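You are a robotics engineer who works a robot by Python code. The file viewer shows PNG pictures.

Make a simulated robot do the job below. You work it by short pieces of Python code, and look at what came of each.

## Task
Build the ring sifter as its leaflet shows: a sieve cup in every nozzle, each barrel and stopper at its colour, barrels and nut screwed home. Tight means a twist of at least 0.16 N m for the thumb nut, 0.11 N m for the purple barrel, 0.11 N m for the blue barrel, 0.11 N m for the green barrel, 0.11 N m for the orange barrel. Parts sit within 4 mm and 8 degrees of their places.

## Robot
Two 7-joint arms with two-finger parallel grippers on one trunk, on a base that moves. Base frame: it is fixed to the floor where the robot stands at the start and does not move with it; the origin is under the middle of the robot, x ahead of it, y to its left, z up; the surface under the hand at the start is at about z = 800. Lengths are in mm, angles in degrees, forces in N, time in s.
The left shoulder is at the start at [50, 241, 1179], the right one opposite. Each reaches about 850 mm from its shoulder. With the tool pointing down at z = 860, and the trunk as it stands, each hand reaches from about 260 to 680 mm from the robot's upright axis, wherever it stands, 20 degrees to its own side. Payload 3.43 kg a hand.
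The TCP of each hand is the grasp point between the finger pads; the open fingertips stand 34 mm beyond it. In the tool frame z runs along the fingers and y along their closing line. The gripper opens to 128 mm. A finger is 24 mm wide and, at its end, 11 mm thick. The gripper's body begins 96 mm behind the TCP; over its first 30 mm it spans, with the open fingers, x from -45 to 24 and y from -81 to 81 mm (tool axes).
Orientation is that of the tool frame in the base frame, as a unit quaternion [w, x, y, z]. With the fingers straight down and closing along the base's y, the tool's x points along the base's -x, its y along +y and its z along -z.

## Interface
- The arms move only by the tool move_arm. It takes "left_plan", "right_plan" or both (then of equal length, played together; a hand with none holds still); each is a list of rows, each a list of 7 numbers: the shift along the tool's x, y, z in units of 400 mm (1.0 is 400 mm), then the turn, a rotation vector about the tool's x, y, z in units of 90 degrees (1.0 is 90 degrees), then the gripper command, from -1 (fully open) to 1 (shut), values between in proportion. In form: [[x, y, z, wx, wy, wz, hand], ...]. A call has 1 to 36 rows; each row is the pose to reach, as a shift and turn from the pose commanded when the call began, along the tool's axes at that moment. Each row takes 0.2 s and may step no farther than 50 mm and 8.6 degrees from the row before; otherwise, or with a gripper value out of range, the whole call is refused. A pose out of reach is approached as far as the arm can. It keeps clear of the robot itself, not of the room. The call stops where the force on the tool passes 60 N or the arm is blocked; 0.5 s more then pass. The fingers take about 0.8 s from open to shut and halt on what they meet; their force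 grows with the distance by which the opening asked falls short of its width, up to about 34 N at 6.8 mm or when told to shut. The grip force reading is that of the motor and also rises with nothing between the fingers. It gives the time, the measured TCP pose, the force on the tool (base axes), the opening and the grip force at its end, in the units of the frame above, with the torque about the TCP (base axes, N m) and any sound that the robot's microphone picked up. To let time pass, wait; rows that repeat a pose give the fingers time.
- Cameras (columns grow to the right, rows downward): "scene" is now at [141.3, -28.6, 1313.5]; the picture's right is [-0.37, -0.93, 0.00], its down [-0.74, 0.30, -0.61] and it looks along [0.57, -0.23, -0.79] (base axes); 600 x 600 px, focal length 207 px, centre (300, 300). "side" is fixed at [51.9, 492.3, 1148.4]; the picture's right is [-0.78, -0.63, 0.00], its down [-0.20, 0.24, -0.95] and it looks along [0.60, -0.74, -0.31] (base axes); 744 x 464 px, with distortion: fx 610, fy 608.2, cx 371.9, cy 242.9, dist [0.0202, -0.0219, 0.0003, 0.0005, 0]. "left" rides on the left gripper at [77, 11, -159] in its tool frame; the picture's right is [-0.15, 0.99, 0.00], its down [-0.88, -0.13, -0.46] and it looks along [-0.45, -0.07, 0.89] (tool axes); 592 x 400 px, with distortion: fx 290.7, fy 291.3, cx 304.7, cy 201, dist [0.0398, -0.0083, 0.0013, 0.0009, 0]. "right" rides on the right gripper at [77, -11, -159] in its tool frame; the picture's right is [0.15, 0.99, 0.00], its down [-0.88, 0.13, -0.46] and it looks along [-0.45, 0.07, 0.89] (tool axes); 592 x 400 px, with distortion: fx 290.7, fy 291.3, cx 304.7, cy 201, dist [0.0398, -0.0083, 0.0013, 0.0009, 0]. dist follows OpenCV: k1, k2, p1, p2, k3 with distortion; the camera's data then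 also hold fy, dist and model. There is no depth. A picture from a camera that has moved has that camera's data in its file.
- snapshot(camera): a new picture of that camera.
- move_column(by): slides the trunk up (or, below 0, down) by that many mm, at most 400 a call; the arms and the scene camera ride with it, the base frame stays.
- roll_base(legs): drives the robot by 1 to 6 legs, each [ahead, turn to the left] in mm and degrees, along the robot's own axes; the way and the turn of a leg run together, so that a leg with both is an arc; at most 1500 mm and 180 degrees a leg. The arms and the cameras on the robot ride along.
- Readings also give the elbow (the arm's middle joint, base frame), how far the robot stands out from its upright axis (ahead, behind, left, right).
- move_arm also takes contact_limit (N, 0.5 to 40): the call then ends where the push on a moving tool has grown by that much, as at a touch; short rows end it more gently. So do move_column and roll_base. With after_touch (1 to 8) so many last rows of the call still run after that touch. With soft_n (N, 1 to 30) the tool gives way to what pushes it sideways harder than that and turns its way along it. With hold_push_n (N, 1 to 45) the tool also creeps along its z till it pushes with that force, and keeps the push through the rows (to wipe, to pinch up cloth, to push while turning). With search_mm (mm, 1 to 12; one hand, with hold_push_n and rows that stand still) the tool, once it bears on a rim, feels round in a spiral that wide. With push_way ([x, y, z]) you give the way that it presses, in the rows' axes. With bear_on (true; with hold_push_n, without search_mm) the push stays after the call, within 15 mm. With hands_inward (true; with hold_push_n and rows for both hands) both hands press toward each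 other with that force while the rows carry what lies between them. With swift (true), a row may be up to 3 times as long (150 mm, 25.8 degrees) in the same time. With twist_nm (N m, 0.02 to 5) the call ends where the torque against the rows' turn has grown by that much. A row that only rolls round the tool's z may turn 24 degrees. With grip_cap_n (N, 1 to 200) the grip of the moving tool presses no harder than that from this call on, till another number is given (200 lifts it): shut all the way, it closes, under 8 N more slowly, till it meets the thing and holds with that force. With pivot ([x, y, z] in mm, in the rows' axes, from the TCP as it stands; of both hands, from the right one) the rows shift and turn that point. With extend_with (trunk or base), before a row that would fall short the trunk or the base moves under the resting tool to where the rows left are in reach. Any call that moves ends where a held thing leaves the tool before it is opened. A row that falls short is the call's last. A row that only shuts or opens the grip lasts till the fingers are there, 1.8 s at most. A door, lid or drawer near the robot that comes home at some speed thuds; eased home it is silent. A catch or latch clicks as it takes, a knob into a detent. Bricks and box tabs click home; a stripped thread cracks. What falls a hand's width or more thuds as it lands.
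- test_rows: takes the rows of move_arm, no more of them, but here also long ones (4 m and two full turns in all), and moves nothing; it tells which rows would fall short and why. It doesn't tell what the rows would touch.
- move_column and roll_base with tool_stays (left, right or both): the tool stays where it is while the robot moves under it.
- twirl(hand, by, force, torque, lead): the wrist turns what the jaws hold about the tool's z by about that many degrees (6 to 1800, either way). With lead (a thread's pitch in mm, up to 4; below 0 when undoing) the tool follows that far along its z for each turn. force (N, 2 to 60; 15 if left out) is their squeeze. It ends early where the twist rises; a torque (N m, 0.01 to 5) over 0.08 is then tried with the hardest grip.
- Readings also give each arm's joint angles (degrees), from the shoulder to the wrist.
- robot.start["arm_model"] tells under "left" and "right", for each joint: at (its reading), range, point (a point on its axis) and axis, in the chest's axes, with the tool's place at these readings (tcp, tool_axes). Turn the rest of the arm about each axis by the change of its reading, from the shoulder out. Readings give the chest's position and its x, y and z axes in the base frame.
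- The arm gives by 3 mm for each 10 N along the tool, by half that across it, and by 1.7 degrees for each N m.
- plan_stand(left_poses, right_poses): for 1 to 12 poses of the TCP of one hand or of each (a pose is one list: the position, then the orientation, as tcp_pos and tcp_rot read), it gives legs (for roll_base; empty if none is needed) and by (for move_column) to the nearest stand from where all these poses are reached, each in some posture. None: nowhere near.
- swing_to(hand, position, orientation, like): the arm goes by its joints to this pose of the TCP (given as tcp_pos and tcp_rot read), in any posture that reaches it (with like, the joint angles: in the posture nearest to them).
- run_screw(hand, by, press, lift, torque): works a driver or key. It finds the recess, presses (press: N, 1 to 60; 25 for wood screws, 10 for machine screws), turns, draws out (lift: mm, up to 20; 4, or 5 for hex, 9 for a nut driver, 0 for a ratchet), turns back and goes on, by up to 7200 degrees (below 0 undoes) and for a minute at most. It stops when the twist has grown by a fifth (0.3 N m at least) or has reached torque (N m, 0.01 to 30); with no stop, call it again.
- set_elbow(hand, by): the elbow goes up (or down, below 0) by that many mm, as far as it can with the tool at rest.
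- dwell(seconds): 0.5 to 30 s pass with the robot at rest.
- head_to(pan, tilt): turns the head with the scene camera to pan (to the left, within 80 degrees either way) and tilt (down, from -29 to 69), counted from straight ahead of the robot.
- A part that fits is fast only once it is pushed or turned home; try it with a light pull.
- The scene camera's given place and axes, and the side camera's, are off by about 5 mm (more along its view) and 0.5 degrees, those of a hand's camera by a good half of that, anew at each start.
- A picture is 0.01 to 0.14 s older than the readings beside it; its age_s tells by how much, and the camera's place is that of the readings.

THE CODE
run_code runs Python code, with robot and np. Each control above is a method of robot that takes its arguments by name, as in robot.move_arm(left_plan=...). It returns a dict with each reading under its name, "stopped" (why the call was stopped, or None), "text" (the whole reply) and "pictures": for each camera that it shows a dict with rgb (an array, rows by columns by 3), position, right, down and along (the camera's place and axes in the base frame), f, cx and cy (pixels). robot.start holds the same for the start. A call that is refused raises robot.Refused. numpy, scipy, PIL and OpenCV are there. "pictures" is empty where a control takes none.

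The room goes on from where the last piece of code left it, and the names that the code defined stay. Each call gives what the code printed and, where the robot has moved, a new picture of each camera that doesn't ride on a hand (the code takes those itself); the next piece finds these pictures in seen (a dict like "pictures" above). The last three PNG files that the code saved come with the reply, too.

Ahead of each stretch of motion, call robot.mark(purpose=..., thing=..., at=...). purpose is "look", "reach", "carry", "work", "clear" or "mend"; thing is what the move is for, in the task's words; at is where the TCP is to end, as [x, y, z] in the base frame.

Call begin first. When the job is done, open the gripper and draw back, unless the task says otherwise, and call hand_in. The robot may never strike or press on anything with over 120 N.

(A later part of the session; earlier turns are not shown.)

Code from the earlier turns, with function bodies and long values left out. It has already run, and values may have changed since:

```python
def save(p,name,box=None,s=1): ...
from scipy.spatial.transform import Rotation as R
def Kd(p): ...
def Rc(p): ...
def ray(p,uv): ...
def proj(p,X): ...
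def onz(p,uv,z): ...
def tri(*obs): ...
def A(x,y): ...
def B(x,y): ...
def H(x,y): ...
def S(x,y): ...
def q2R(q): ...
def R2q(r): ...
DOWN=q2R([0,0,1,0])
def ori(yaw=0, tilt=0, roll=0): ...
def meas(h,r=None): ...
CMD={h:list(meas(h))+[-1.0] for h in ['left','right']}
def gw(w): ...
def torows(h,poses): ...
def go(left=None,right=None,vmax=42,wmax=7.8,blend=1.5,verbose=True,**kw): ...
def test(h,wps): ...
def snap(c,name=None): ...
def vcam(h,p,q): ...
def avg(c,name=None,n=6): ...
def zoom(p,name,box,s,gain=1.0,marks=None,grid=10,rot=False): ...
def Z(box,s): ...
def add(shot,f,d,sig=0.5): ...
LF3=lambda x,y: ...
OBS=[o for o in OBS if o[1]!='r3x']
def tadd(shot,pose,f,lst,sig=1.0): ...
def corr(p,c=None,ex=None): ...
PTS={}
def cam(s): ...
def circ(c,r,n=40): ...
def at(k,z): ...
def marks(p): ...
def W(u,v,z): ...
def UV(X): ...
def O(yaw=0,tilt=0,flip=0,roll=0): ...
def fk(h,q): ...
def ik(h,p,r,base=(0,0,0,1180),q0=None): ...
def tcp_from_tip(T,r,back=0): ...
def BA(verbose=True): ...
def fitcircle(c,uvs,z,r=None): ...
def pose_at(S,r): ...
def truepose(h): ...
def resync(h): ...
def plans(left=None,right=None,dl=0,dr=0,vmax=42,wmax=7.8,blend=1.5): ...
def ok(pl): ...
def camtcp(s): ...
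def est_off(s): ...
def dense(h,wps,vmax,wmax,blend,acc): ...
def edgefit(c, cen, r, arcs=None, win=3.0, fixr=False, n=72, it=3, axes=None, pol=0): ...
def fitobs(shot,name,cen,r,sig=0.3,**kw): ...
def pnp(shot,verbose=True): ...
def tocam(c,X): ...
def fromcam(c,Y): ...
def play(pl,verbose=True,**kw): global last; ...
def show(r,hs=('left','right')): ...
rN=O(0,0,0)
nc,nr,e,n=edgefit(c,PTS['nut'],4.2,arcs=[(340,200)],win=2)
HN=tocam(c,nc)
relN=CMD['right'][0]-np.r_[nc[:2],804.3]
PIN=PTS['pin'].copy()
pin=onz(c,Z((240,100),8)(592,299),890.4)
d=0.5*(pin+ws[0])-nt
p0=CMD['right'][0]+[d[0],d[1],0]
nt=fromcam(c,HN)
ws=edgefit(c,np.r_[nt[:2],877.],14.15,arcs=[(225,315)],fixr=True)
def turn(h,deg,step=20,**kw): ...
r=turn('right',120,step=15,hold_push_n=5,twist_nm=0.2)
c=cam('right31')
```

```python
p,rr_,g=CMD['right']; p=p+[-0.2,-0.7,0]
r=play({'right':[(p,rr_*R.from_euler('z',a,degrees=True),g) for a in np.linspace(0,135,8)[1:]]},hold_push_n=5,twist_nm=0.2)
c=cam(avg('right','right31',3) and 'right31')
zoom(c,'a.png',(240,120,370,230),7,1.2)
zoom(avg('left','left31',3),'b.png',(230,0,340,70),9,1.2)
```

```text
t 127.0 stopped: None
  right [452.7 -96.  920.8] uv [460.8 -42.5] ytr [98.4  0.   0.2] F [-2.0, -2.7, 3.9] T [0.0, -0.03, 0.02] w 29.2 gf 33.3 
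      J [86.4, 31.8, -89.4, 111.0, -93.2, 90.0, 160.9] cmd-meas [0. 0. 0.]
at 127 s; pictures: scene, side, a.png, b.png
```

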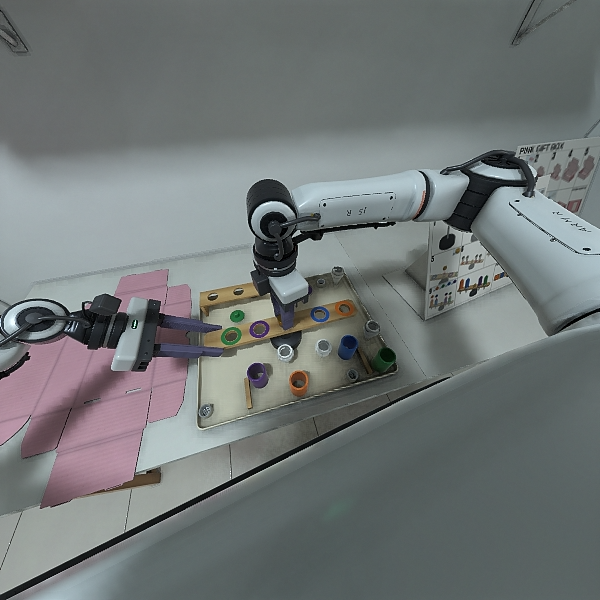

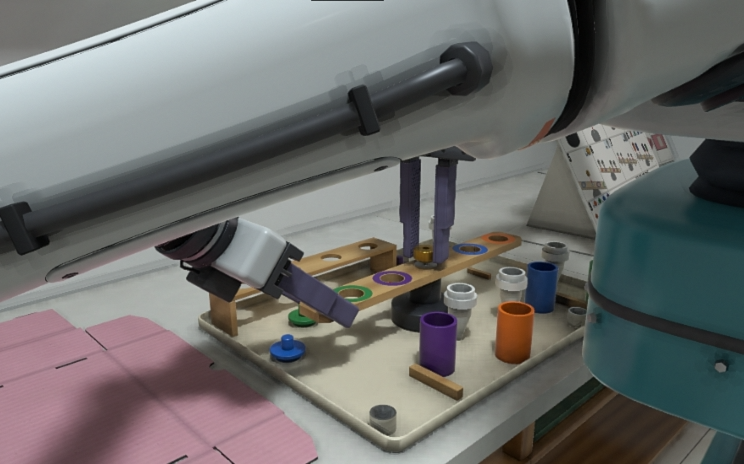

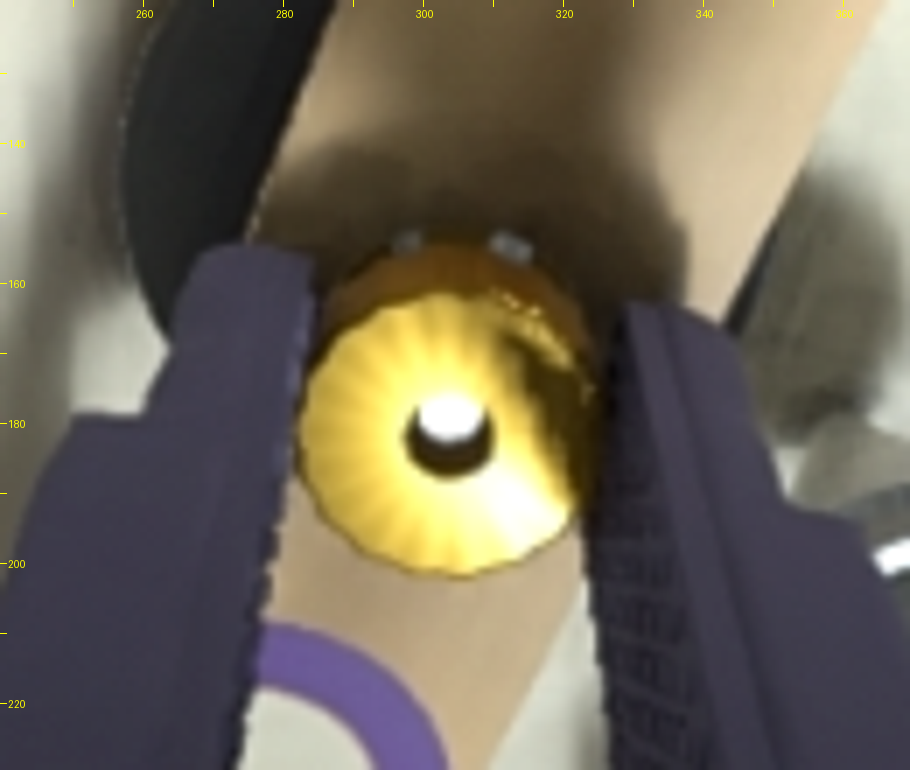

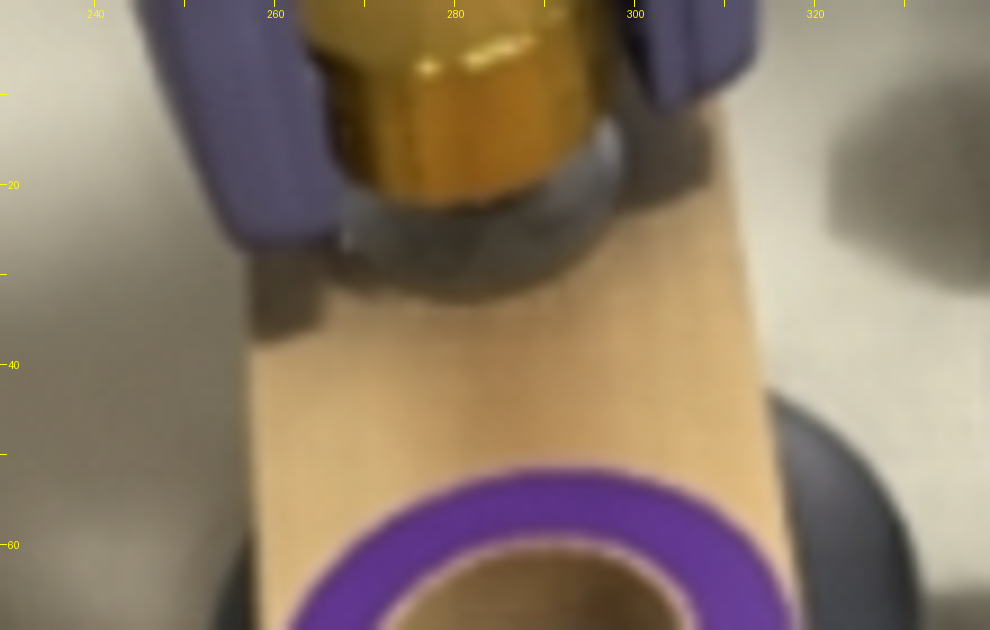

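```python
r=robot.twirl(hand='right',by=1800,force=15,lead=1.25); last=r
CMD['right']=[*meas('right'),gw(r['right_gripper_width'])]
show(r)
c=cam(avg('right','right32',3) and 'right32')
zoom(c,'a.png',(240,120,370,230),7,1.2)
zoom(avg('left','left32',3),'b.png',(230,0,340,70),9,1.2)
```

```text
t 185.7 stopped: None
  left [472.5  80.1 886.5] uv [459.9 134.7] ytr [ 84.  -49.9   0.3] F [0.6, 0.9, -0.1] T [0.03, -0.02, 0.05] w 47.1 gf 33.6 
      J [61.3, 52.4, -77.9, 103.1, -65.4, 53.2, -63.7] cmd-meas [-0.3  0.3  1.4]
  right [452.6 -97.2 917.4] uv [460.8 -43.7] ytr [107.8   0.4   0.3] F [0.5, 0.1, 0.1] T [-0.01, 0.0, -0.01] w 45.0 gf 0.0 
      J [69.1, 29.4, -70.4, 111.0, -103.8, 104.2, 148.9] cmd-meas [0. 0. 0.]
  > fingers rolled: 890.0
  > strokes: 6
at 186 s; pictures: scene, side, a.png, b.png
```

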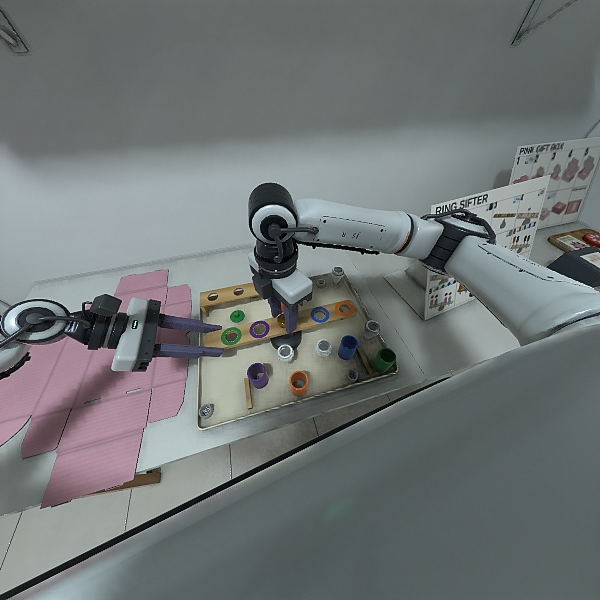

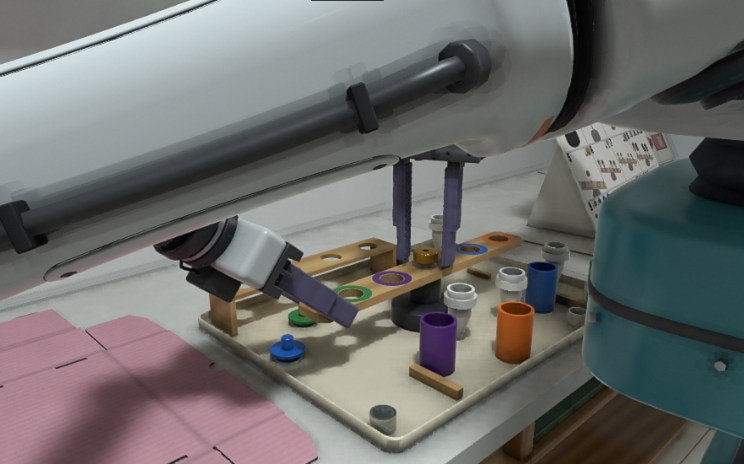

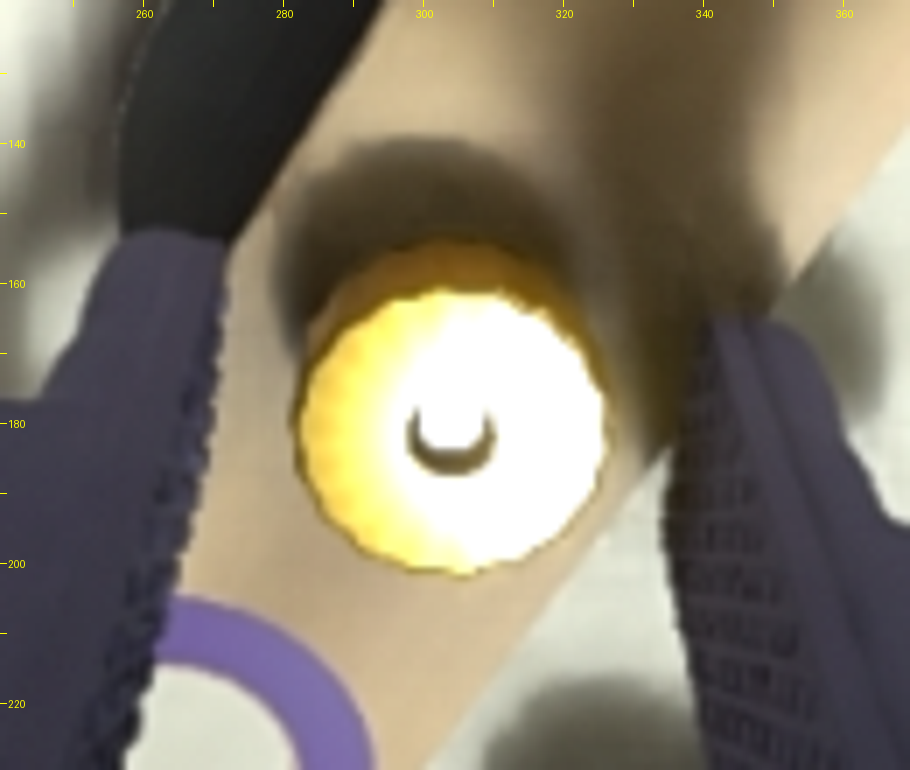

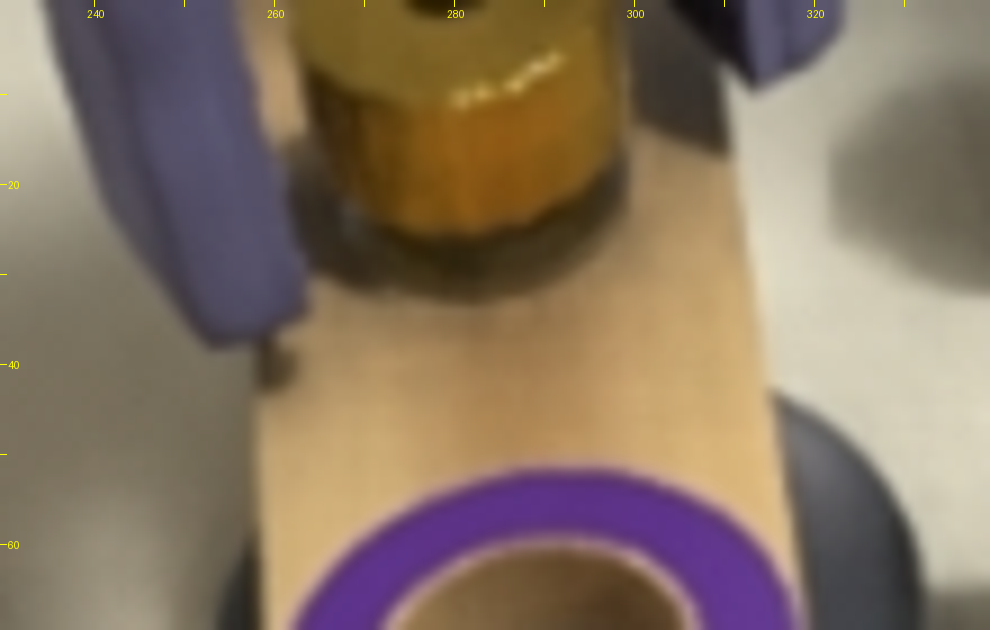

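```python
print(last['right_elbow'])
lc=cam('left32')
for z in (877,879,881,883): print(z,proj(lc,PIN*[1,1,0]+W(0,15.2,z)),end=' ')
print(proj(lc,PIN*[1,1,0]+W(0,14.1,875.4)))
def yawof(r): return (r*DOWN.inv()).as_euler('ZYX',degrees=True)[0]
def stroke(h,xy,wopen,push,twist,jlo=-150,jhi=155,step=22):
    p,r,g=CMD[h]; r=ori(yawof(r)); p=np.r_[xy,p[2]]
    j7=last[h+'_joint angles'][6]
    back=jlo-j7; n=int(np.ceil(abs(back)/23.5))
    rows=[(p,r,gw(wopen))] if last[h+'_finger_force']>3 else []
    rows+=[(p,r*R.from_euler('z',a,degrees=True),gw(wopen)) for a in np.linspace(0,back,n+1)[1:]]
    rows+=[(p,rows[-1][1],1.0)]
    play({h:rows},verbose=False)
    j7=last[h+'_joint angles'][6]; z0=meas(h)[0][2]
    r=turn(h,jhi-j7,step=step,hold_push_n=push,twist_nm=twist)
    print('   turned',last[h+'_joint angles'][6]-j7,'sank',z0-meas(h)[0][2])
    return r
NXY=np.array([452.6,-97.2])
r=stroke('right',NXY,40,4,0.2)
zoom(avg('left','left33',3),'b.png',(230,0,340,70),9,1.2)
```

```text
[367.8, -376.0, 1083.1]
877 [[283.   30.8]] 879 [[282.6  28.6]] 881 [[282.1  26.3]] 883 [[281.7  24. ]] [[283.2  31.6]]
t 193.1 stopped: None
  right [454.7 -97.6 915. ] uv [463.  -43.9] ytr [104.1  -0.    0. ] F [2.2, -0.7, 3.5] T [-0.01, 0.04, 0.05] w 28.0 gf 34.0 
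      J [68.6, 29.2, -69.9, 111.4, -104.6, 105.0, 152.8] cmd-meas [0. 0. 0.]
   turned 300.3 sank 0.8999999999999773
at 193 s; pictures: scene, side, b.png
```

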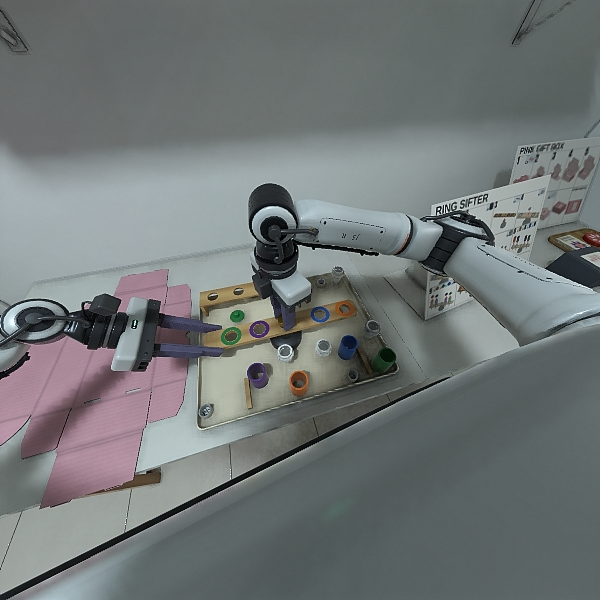

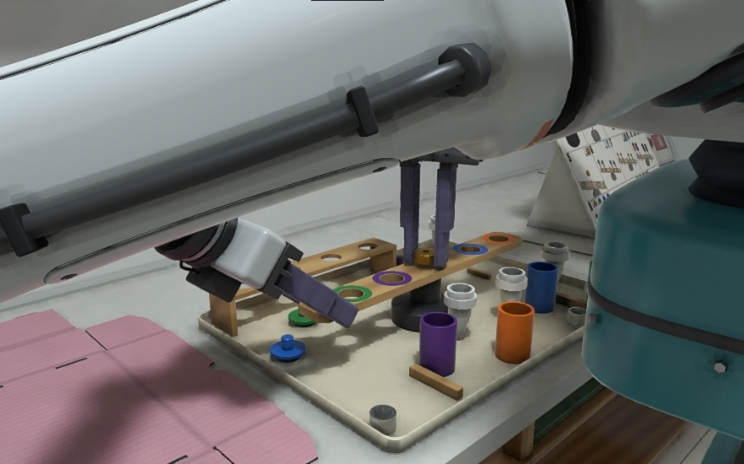

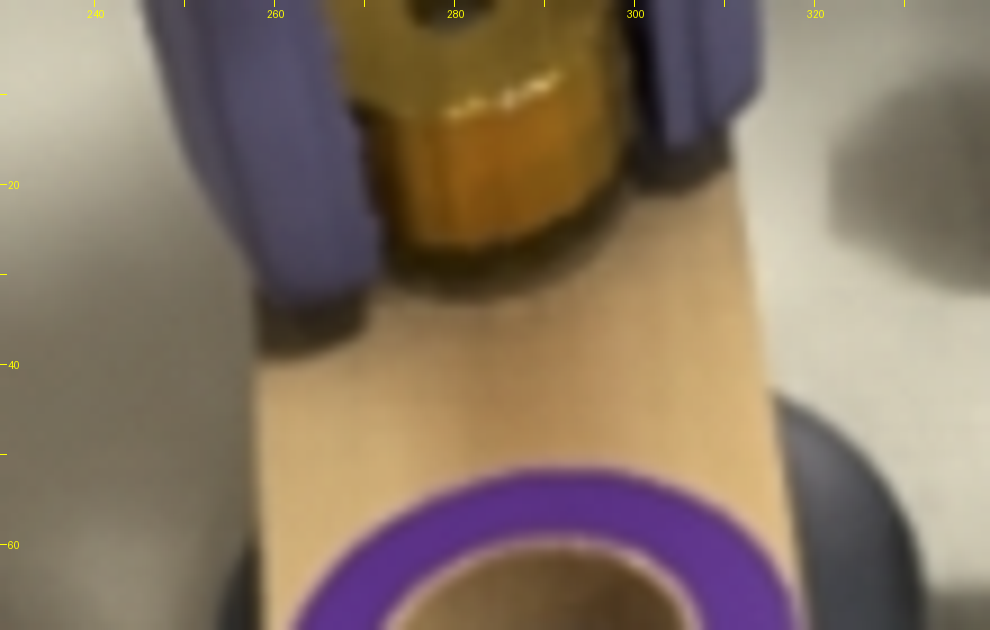

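```python
def stroke(h,dz,wopen,push,twist,jlo=-150,jhi=155,step=22):
    p,r,g=CMD[h]; r=ori(yawof(r)); F=np.array(last[h+'_contact_force']); p=p+np.r_[0.12*F[:2],0]
    j7=last[h+'_joint angles'][6]
    back=jlo-j7; n=int(np.ceil(abs(back)/23.5))
    rows=[(CMD[h][0],CMD[h][1],gw(wopen))] if last[h+'_finger_force']>3 else []
    rows+=[(p+[0,0,dz*min(1,(i+1)/3)],r*R.from_euler('z',a,degrees=True),gw(wopen)) for i,a in enumerate(np.linspace(0,back,n+1)[1:])]
    rows+=[(rows[-1][0],rows[-1][1],1.0)]
    play({h:rows},verbose=False)
    j7=last[h+'_joint angles'][6]; z0=meas(h)[0][2]
    r=turn(h,jhi-j7,step=step,hold_push_n=push,twist_nm=twist)
    print('   turned',last[h+'_joint angles'][6]-j7,'sank',z0-meas(h)[0][2])
    return r
for i in range(3):
    r=stroke('right',4 if i==0 else 1,40,5,0.18)
    if r['stopped']: break
zoom(avg('left','left33',3),'b.png',(230,0,340,70),9,1.2)
```

```text
t 199.0 stopped: stopped in row 6 (right hand): the torque grew by the amount asked; the commanded pose is now the measured one
  right [453.7 -96.  917.7] uv [461.8 -42.4] ytr [-51.7   0.1   0.2] F [-1.4, 0.5, -0.3] T [0.01, 0.03, -0.22] w 27.9 gf 34.4 
      J [79.2, 31.4, -82.2, 111.4, -98.0, 95.4, -49.3] cmd-meas [0. 0. 0.]
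   turned 98.7 sank 0.0
at 199 s; pictures: scene, side, b.png
```

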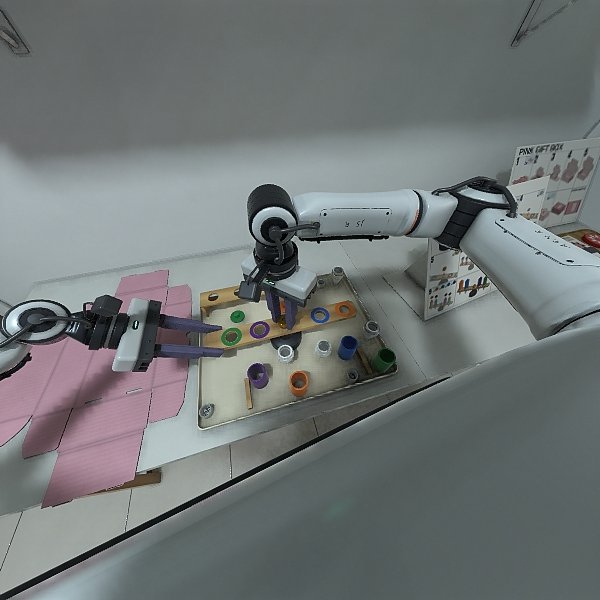

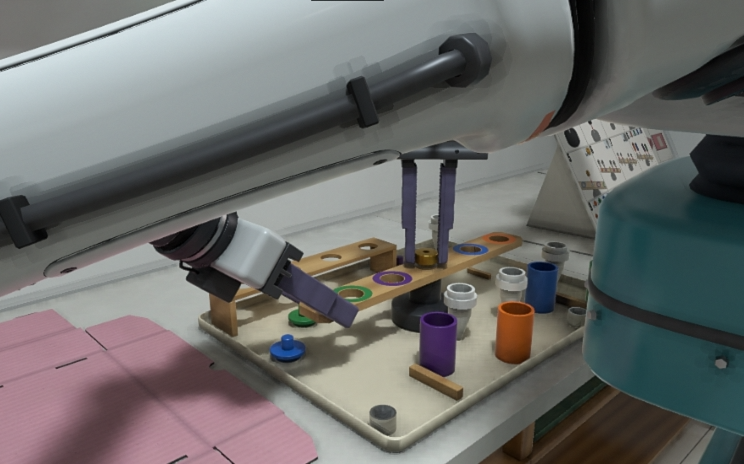

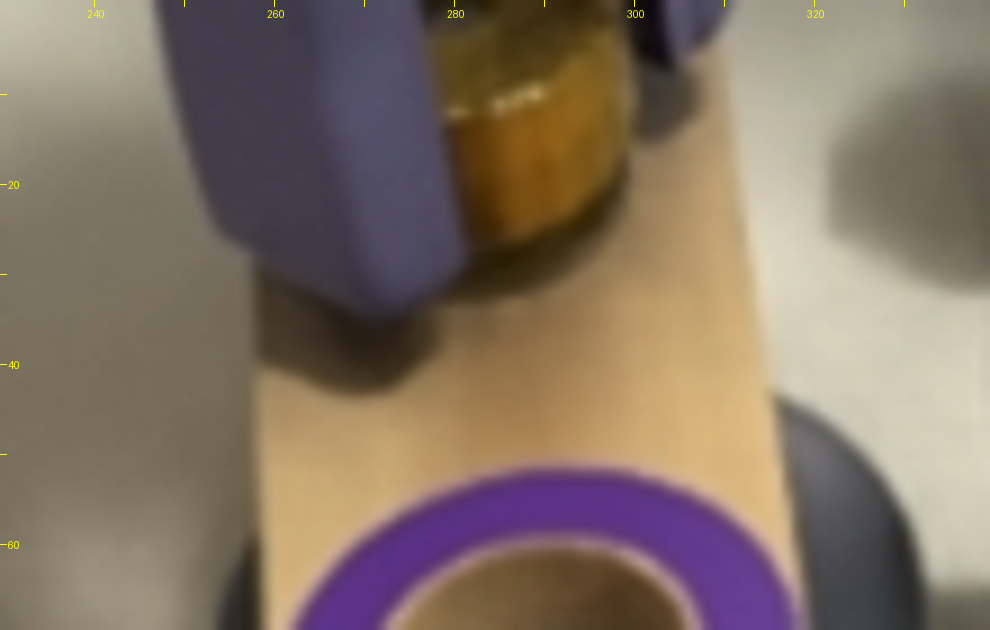

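```python
show(last)
s=corr(avg('side','side34',6)); 
P2=PIN*[1,1,0]
zoom(s,'a.png',(400,235,455,280),20,1.8,[proj(s,circ(P2+[0,0,892.2],15.2,24)),proj(s,circ(P2+[0,0,875.3],14.1,24))])
c=cam(avg('right','right34',4) and 'right34')
zoom(c,'b.png',(260,135,350,215),11,1.6)
lc=cam('left33'); zoom(lc,'c.png',(250,0,320,50),14,2.2)
```

```text
t 199.0 stopped: stopped in row 6 (right hand): the torque grew by the amount asked; the commanded pose is now the measured one
  left [472.3  80.1 886.5] uv [459.7 134.7] ytr [ 83.9 -50.    0.3] F [0.7, 0.7, 0.0] T [0.04, 0.0, 0.02] w 47.1 gf 33.2 
      J [61.2, 52.3, -77.9, 102.9, -65.4, 53.2, -64.0] cmd-meas [-0.1  0.3  1.4]
  right [453.7 -96.  917.7] uv [461.8 -42.4] ytr [-51.7   0.1   0.2] F [-1.4, 0.5, -0.3] T [0.01, 0.03, -0.22] w 27.9 gf 34.4 
      J [79.2, 31.4, -82.2, 111.4, -98.0, 95.4, -49.3] cmd-meas [0. 0. 0.]
at 199 s; pictures: a.png, b.png, c.png
```

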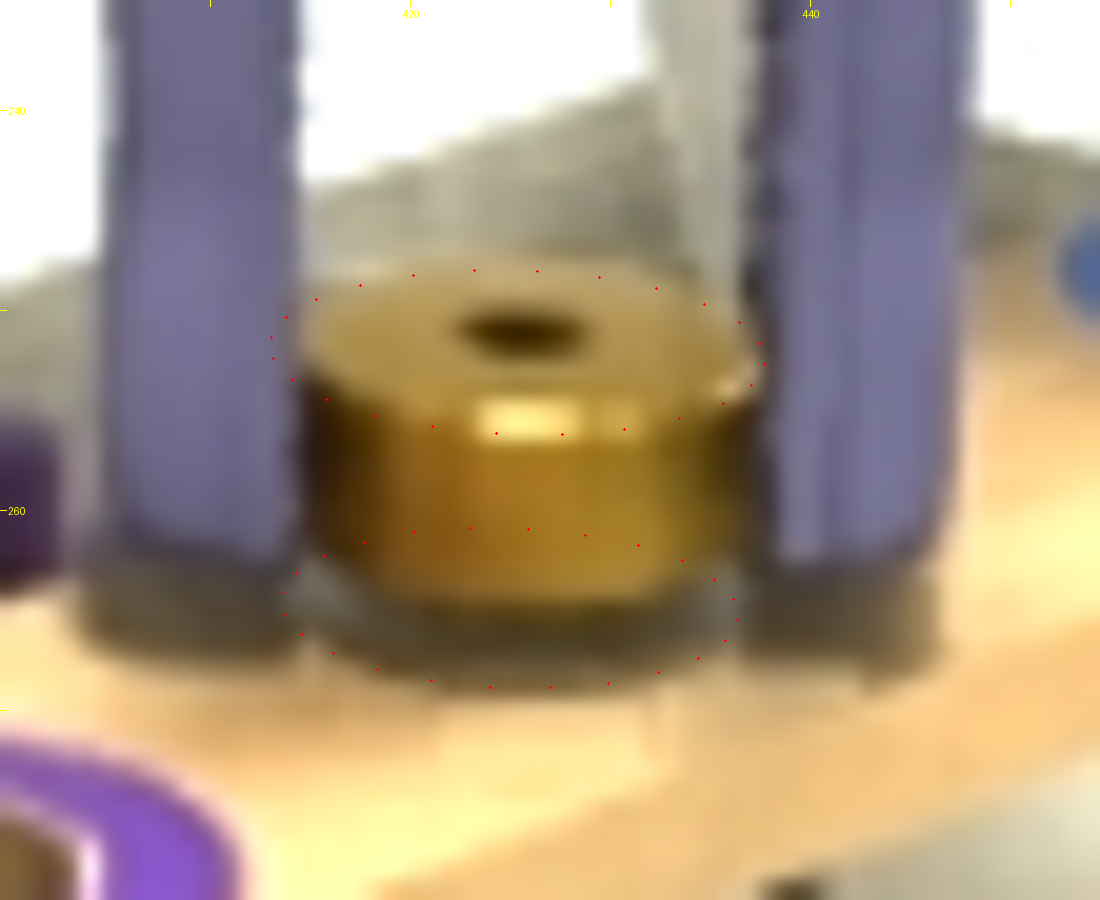

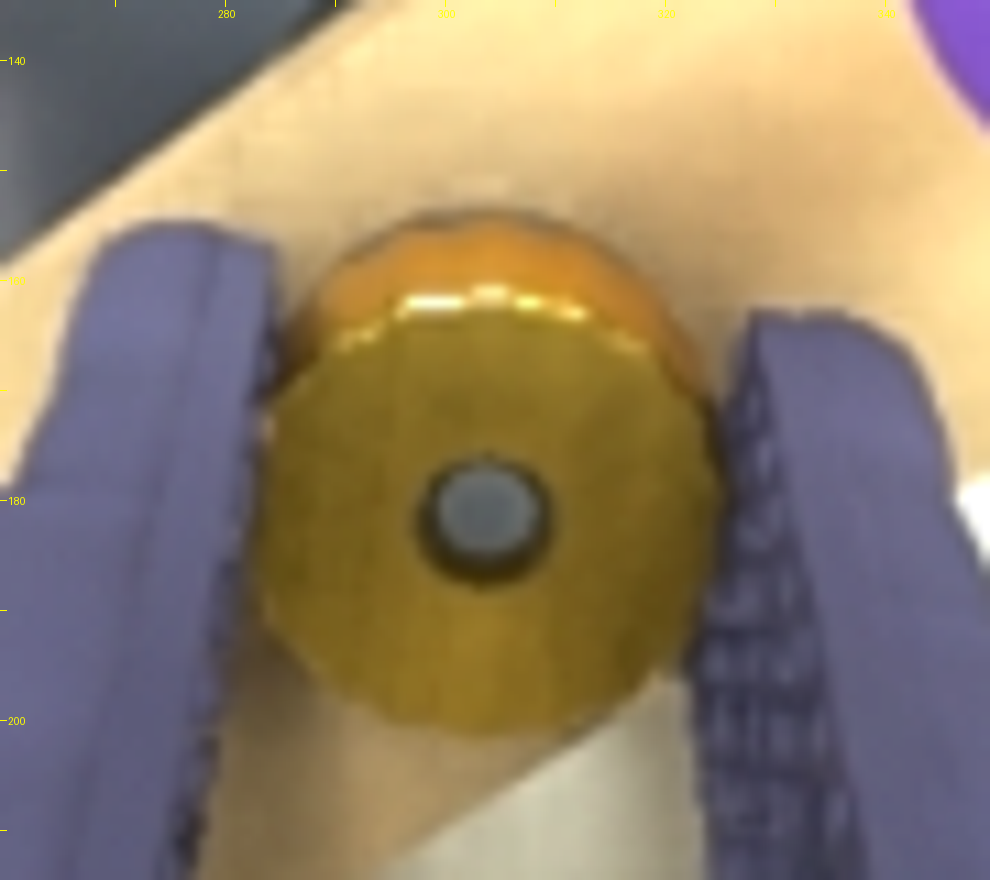

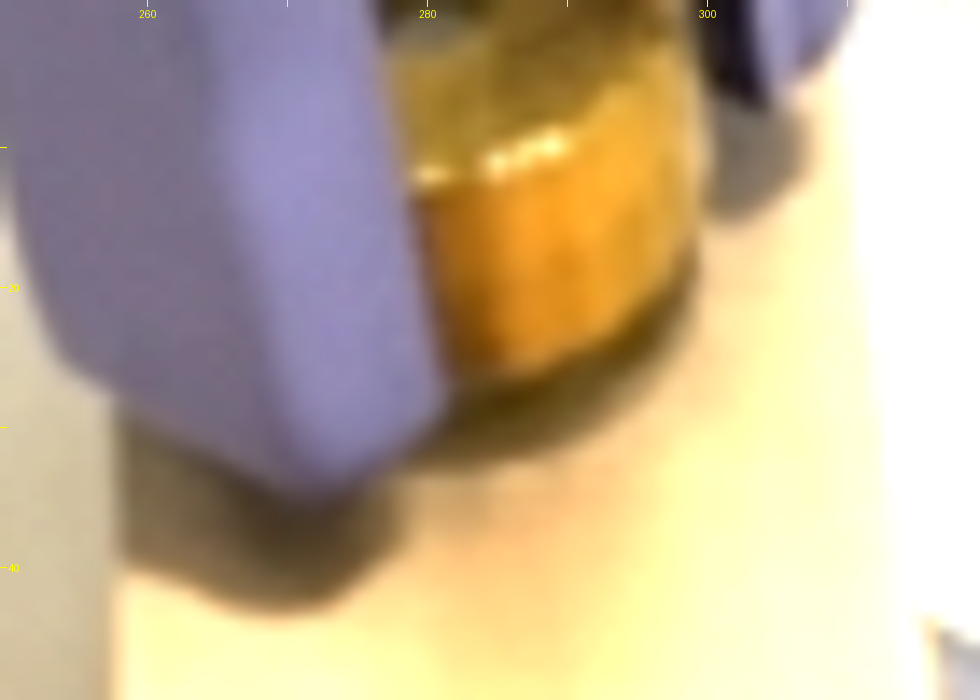

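```python
def snug(h,target,step=1.0,nmax=12,**kw):
    out=[]
    for i in range(nmax):
        p,r,g=CMD[h]; r2=r*R.from_euler('z',step,degrees=True)
        rr=play({h:[(p,r2,g),(p,r2,g)]},verbose=False,**kw)
        T=rr[h+'_wrist_torque'][2]; out.append((round(yawof(meas(h)[1]),1),T,rr[h+'_contact_force'][2]))
        if T>=target or rr['stopped']: break
    print(out); show(rr); return rr
r=snug('right',0.25,step=1.0,nmax=5)
```

```text
[(np.float64(-51.7), 0.13, -0.4), (np.float64(-52.8), 0.28, -0.2)]
t 199.9 stopped: None
  left [472.4  80.1 886.5] uv [459.8 134.7] ytr [ 83.9 -49.9   0.3] F [0.6, 1.2, 0.4] T [0.02, -0.01, -0.02] w 47.1 gf 33.5 
      J [61.2, 52.3, -77.9, 102.9, -65.4, 53.2, -64.0] cmd-meas [-0.2  0.3  1.4]
  right [453.8 -96.  917.7] uv [461.9 -42.4] ytr [-52.8   0.1   0.1] F [-1.2, 0.6, -0.2] T [0.0, -0.05, 0.28] w 27.9 gf 34.5 
      J [79.1, 31.3, -82.1, 111.4, -98.0, 95.4, -48.1] cmd-meas [-0.1  0.   0. ]
at 200 s; pictures: scene, side
```

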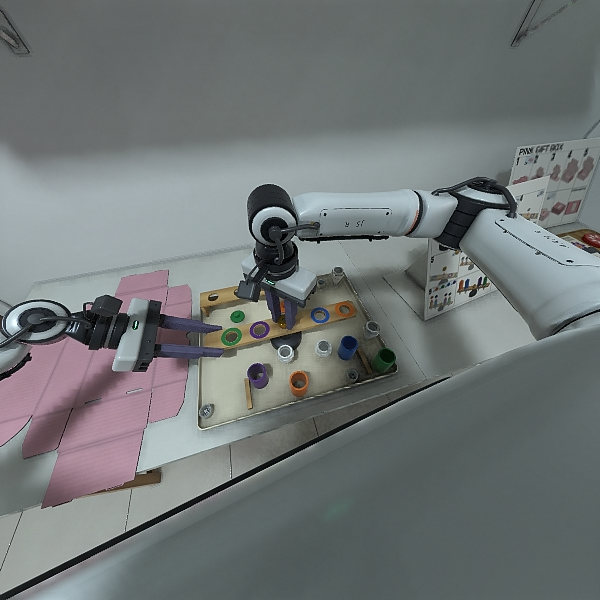

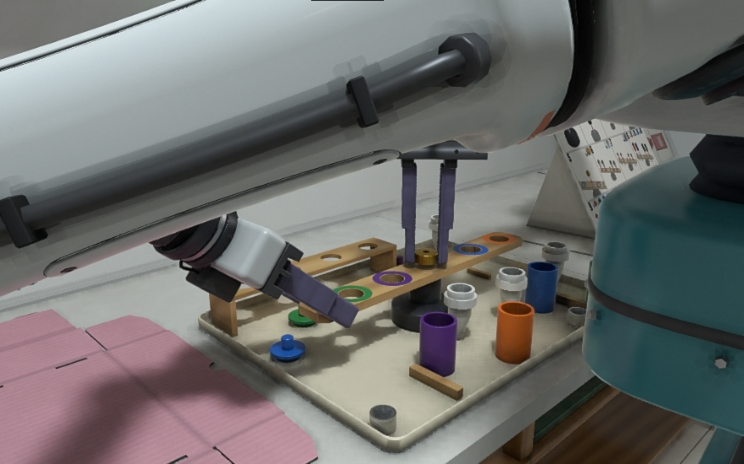

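```python
OFF={'left':np.array([0,0,0.]),'right':np.array([0,0,0.])}
def release(h,w,thing):
    robot.mark(purpose='clear',thing=thing,at=list(CMD[h][0]+[0,0,40]))
    play({h:[(CMD[h][0],CMD[h][1],gw(w))]},verbose=False)
def up(h,z,v=30): return (np.r_[CMD[h][0][:2],z],CMD[h][1],None,v)
rN=O(0,0,0)
release('right',50,'thumb nut')
robot.mark(purpose='reach',thing='nozzle',at=list(at('noz1',886.5)))
pl=plans(None,[up('right',950),(at('noz1',945),rN,gw(50)),(at('noz1',915),rN,gw(50),18)])
if ok(pl):
    play(pl)
    avg('right','right35',3); c=cam('right35')
    zoom(c,'a.png',(120,40,500,290),3.5,1.0,[proj(c,circ(PTS['noz1'],12.7))]+[proj(c,PTS[k]) for k in['hP','hB','hG','noz2','purple','orange']])
```

```text
t 203.3 stopped: None
  right [388.  -75.8 914.4] uv [394.2 -30. ] ytr [-6.3 -0.2 -0.2] F [-0.4, -0.1, -0.2] T [0.01, -0.02, 0.0] w 50.1 gf 0.1 
      J [78.8, 29.1, -84.0, 122.2, -97.8, 95.8, -81.4] cmd-meas [0.7 0.7 0.6]
at 203 s; pictures: scene, side, a.png
```

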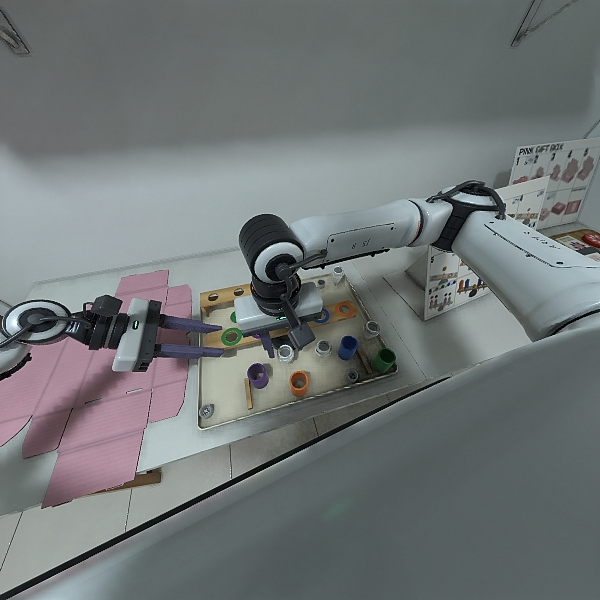

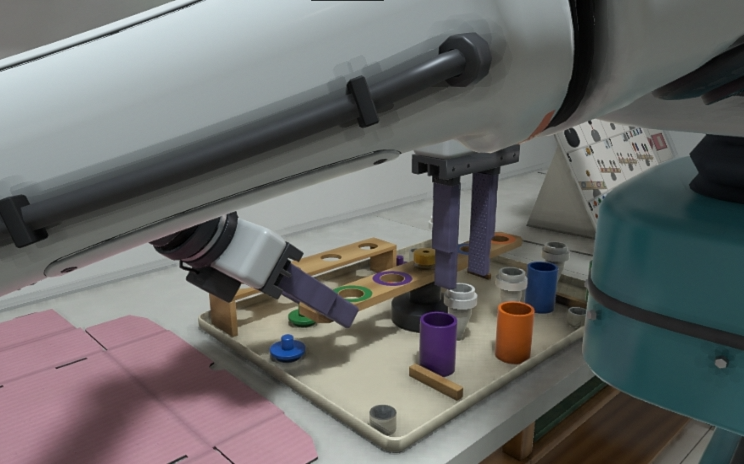

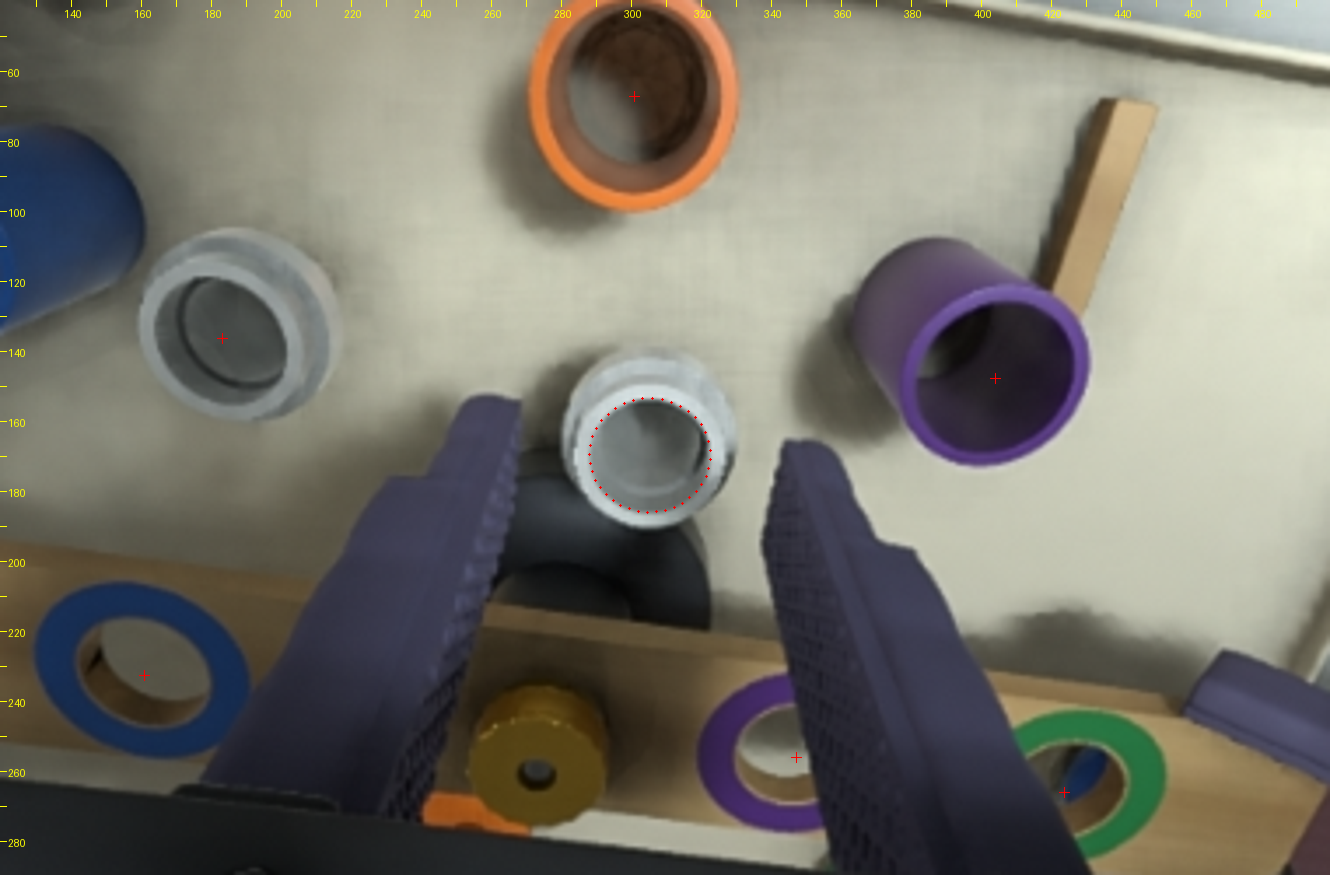

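```python
def rename(k,new):
    for i,o in enumerate(OBS):
        if o[1]==k: OBS[i]=(o[0],new,*o[2:])
    PTS[new]=PTS[k].copy()
S_='right35'
fitobs(S_,'noz1',PTS['noz1'],12.7,pol=1,win=2);fitobs(S_,'noz2',PTS['noz2'],12.7,pol=1,win=2)
fitobs(S_,'purple',PTS['purple'],16.5,pol=1,win=2);fitobs(S_,'orange',PTS['orange'],16.5,pol=1,win=2)
pnp(S_); c=cam(S_)
HOLE={}
for k,arcs in (('hB',[(60,340)]),('hP',[(80,270)]),('hG',[(230,60)])):
    ce,rr,e,n=edgefit(c,PTS[k],23.4,arcs=arcs,fixr=True); HOLE[k]=ce; print(k,UV(ce),UV(PTS[k]),e,n)
oR=est_off(S_); print(oR)
n1=edgefit(c,PTS['noz1'],12.7,pol=1,win=2)[0]
r=go(right=[(np.r_[n1[:2],886.5]+oR,rN)],vmax=12,blend=1,verbose=False)
r=play({'right':[(CMD['right'][0],rN,1.0)]},grip_cap_n=20)
avg('right','right36',3); c=cam('right36')
zoom(c,'a.png',(240,120,370,240),7,1.0,[proj(c,circ(n1,12.7))])
```

```text
noz1 [395.1 -29.2 869.3] r 12.71 e 0.04 n 72
noz2 [ 384.8 -117.   869.2] r 12.71 e 0.06 n 72
purple [369.4  39.8 861.6] r 16.14 e 0.04 n 72
orange [328.9 -42.9 861.5] r 16.22 e 0.04 n 72
pnp right35 [0.08, -0.43, -0.12, -0.02, 0.0, -0.06] [[-0.1, 0.3], [0.1, -0.3], [-0.1, 0.2], [-0.0, -0.2]]
hB [ 462.1 -134.4  874.7] [ 463.2 -134.4  874.7] 0.08313631619922646 53
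hP [460.6  16.5 875.6] [461.6  16.7 875.6] 0.04434717564472036 37
hG [460.3  81.5 875.7] [461.1  81.9 875.7] 0.07618901143665262 38
[1.2 0.9 0.3]
t 205.8 stopped: None
  right [390.  -73.6 885.2] uv [395.9 -27.6] ytr [-6.3 -0.1 -0.1] F [0.6, -0.4, 0.9] T [0.0, -0.06, 0.0] w 36.4 gf 19.9 
      J [75.9, 28.9, -86.8, 121.1, -102.3, 93.3, -82.1] cmd-meas [-0.3 -0.5  1.6]
at 206 s; pictures: scene, side, a.png
```

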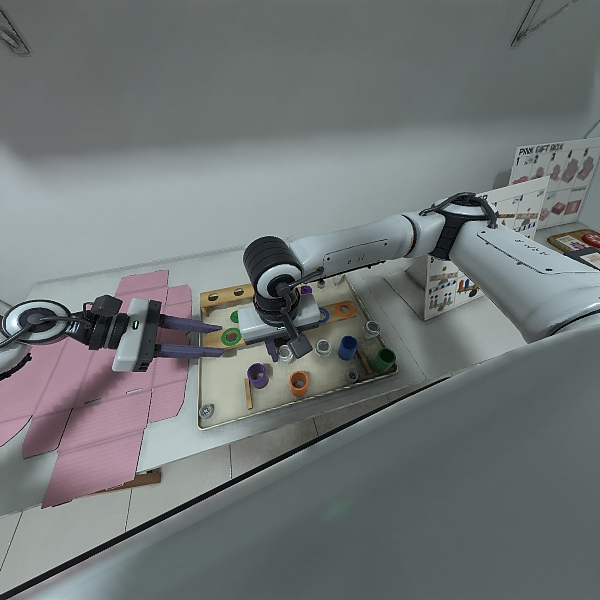

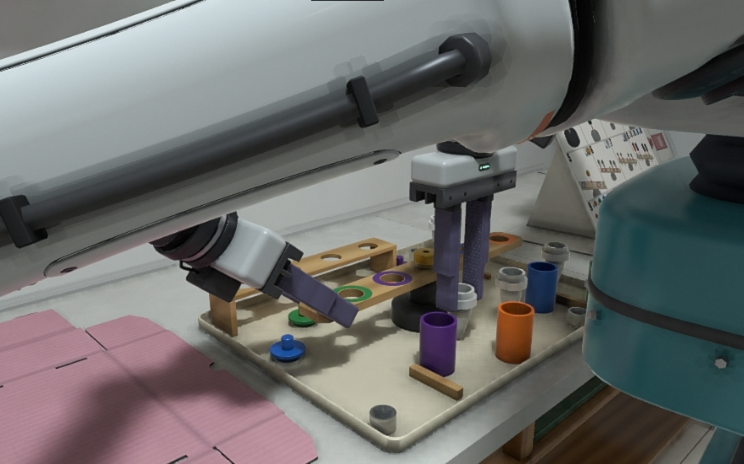

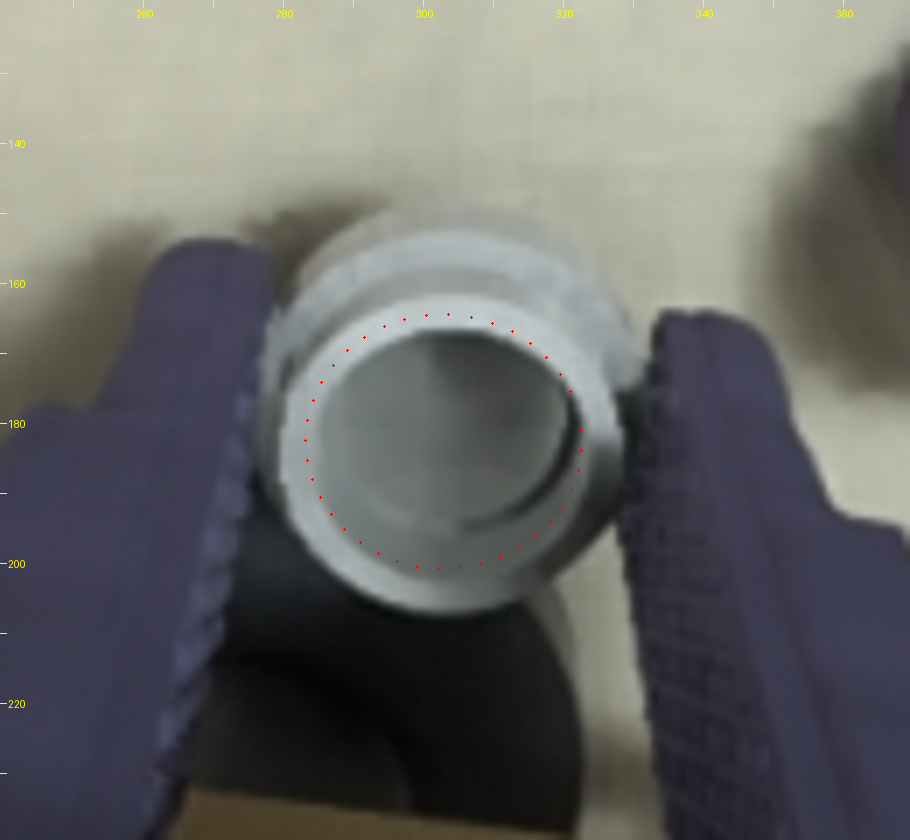

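```python
c=cam('right36'); nt,rr,e,n=edgefit(c,n1,12.7,pol=1,win=3); print(UV(nt),rr,e)
HZ=tocam(c,nt); relZ=CMD['right'][0]-n1; print(relZ)
rename('noz1','noz1_old')
def xy(p,z): return np.r_[np.array(p)[:2],z]
tg=xy(HOLE['hG'],0)+relZ*[1,1,0]
robot.mark(purpose='carry',thing='nozzle',at=list(tg+[0,0,911.5]))
pl=plans(None,[up('right',985,32),(tg+[0,0,985],rN),(tg+[0,0,945],rN,None,18)])
if ok(pl):
    play(pl)
    avg('right','right37',3); c=cam('right37'); nt=fromcam(c,HZ)
    ce,rr,e,n=edgefit(c,xy(nt,875.6),23.4,arcs=[(210,330)],fixr=True,win=4); print(UV(ce-nt),e,n)
    zoom(c,'a.png',(240,100,370,240),6,1.0,[proj(c,circ(nt,12.7)),proj(c,circ(ce,23.4))])
    zoom(avg('left','left37',2),'b.png',(220,30,380,200),5,1.1)
```

```text
[395.9 -28.3 869.3] 12.797871956351168 0.05554803950475415
[ 1.2  0.9 17.5]
t 208.2 stopped: None
  right [465.4  28.  944. ] uv [459.   82.1] ytr [-6.4  0.  -0.1] F [-0.5, -0.5, 0.4] T [0.02, 0.0, -0.01] w 36.3 gf 20.1 
      J [86.9, 8.5, -85.9, 92.6, -92.9, 93.9, -89.7] cmd-meas [2.5 0.2 1. ]
[  0.4  -0.5 -51. ] 0.0016050526070890418 24
at 208 s; pictures: scene, side, a.png, b.png
```

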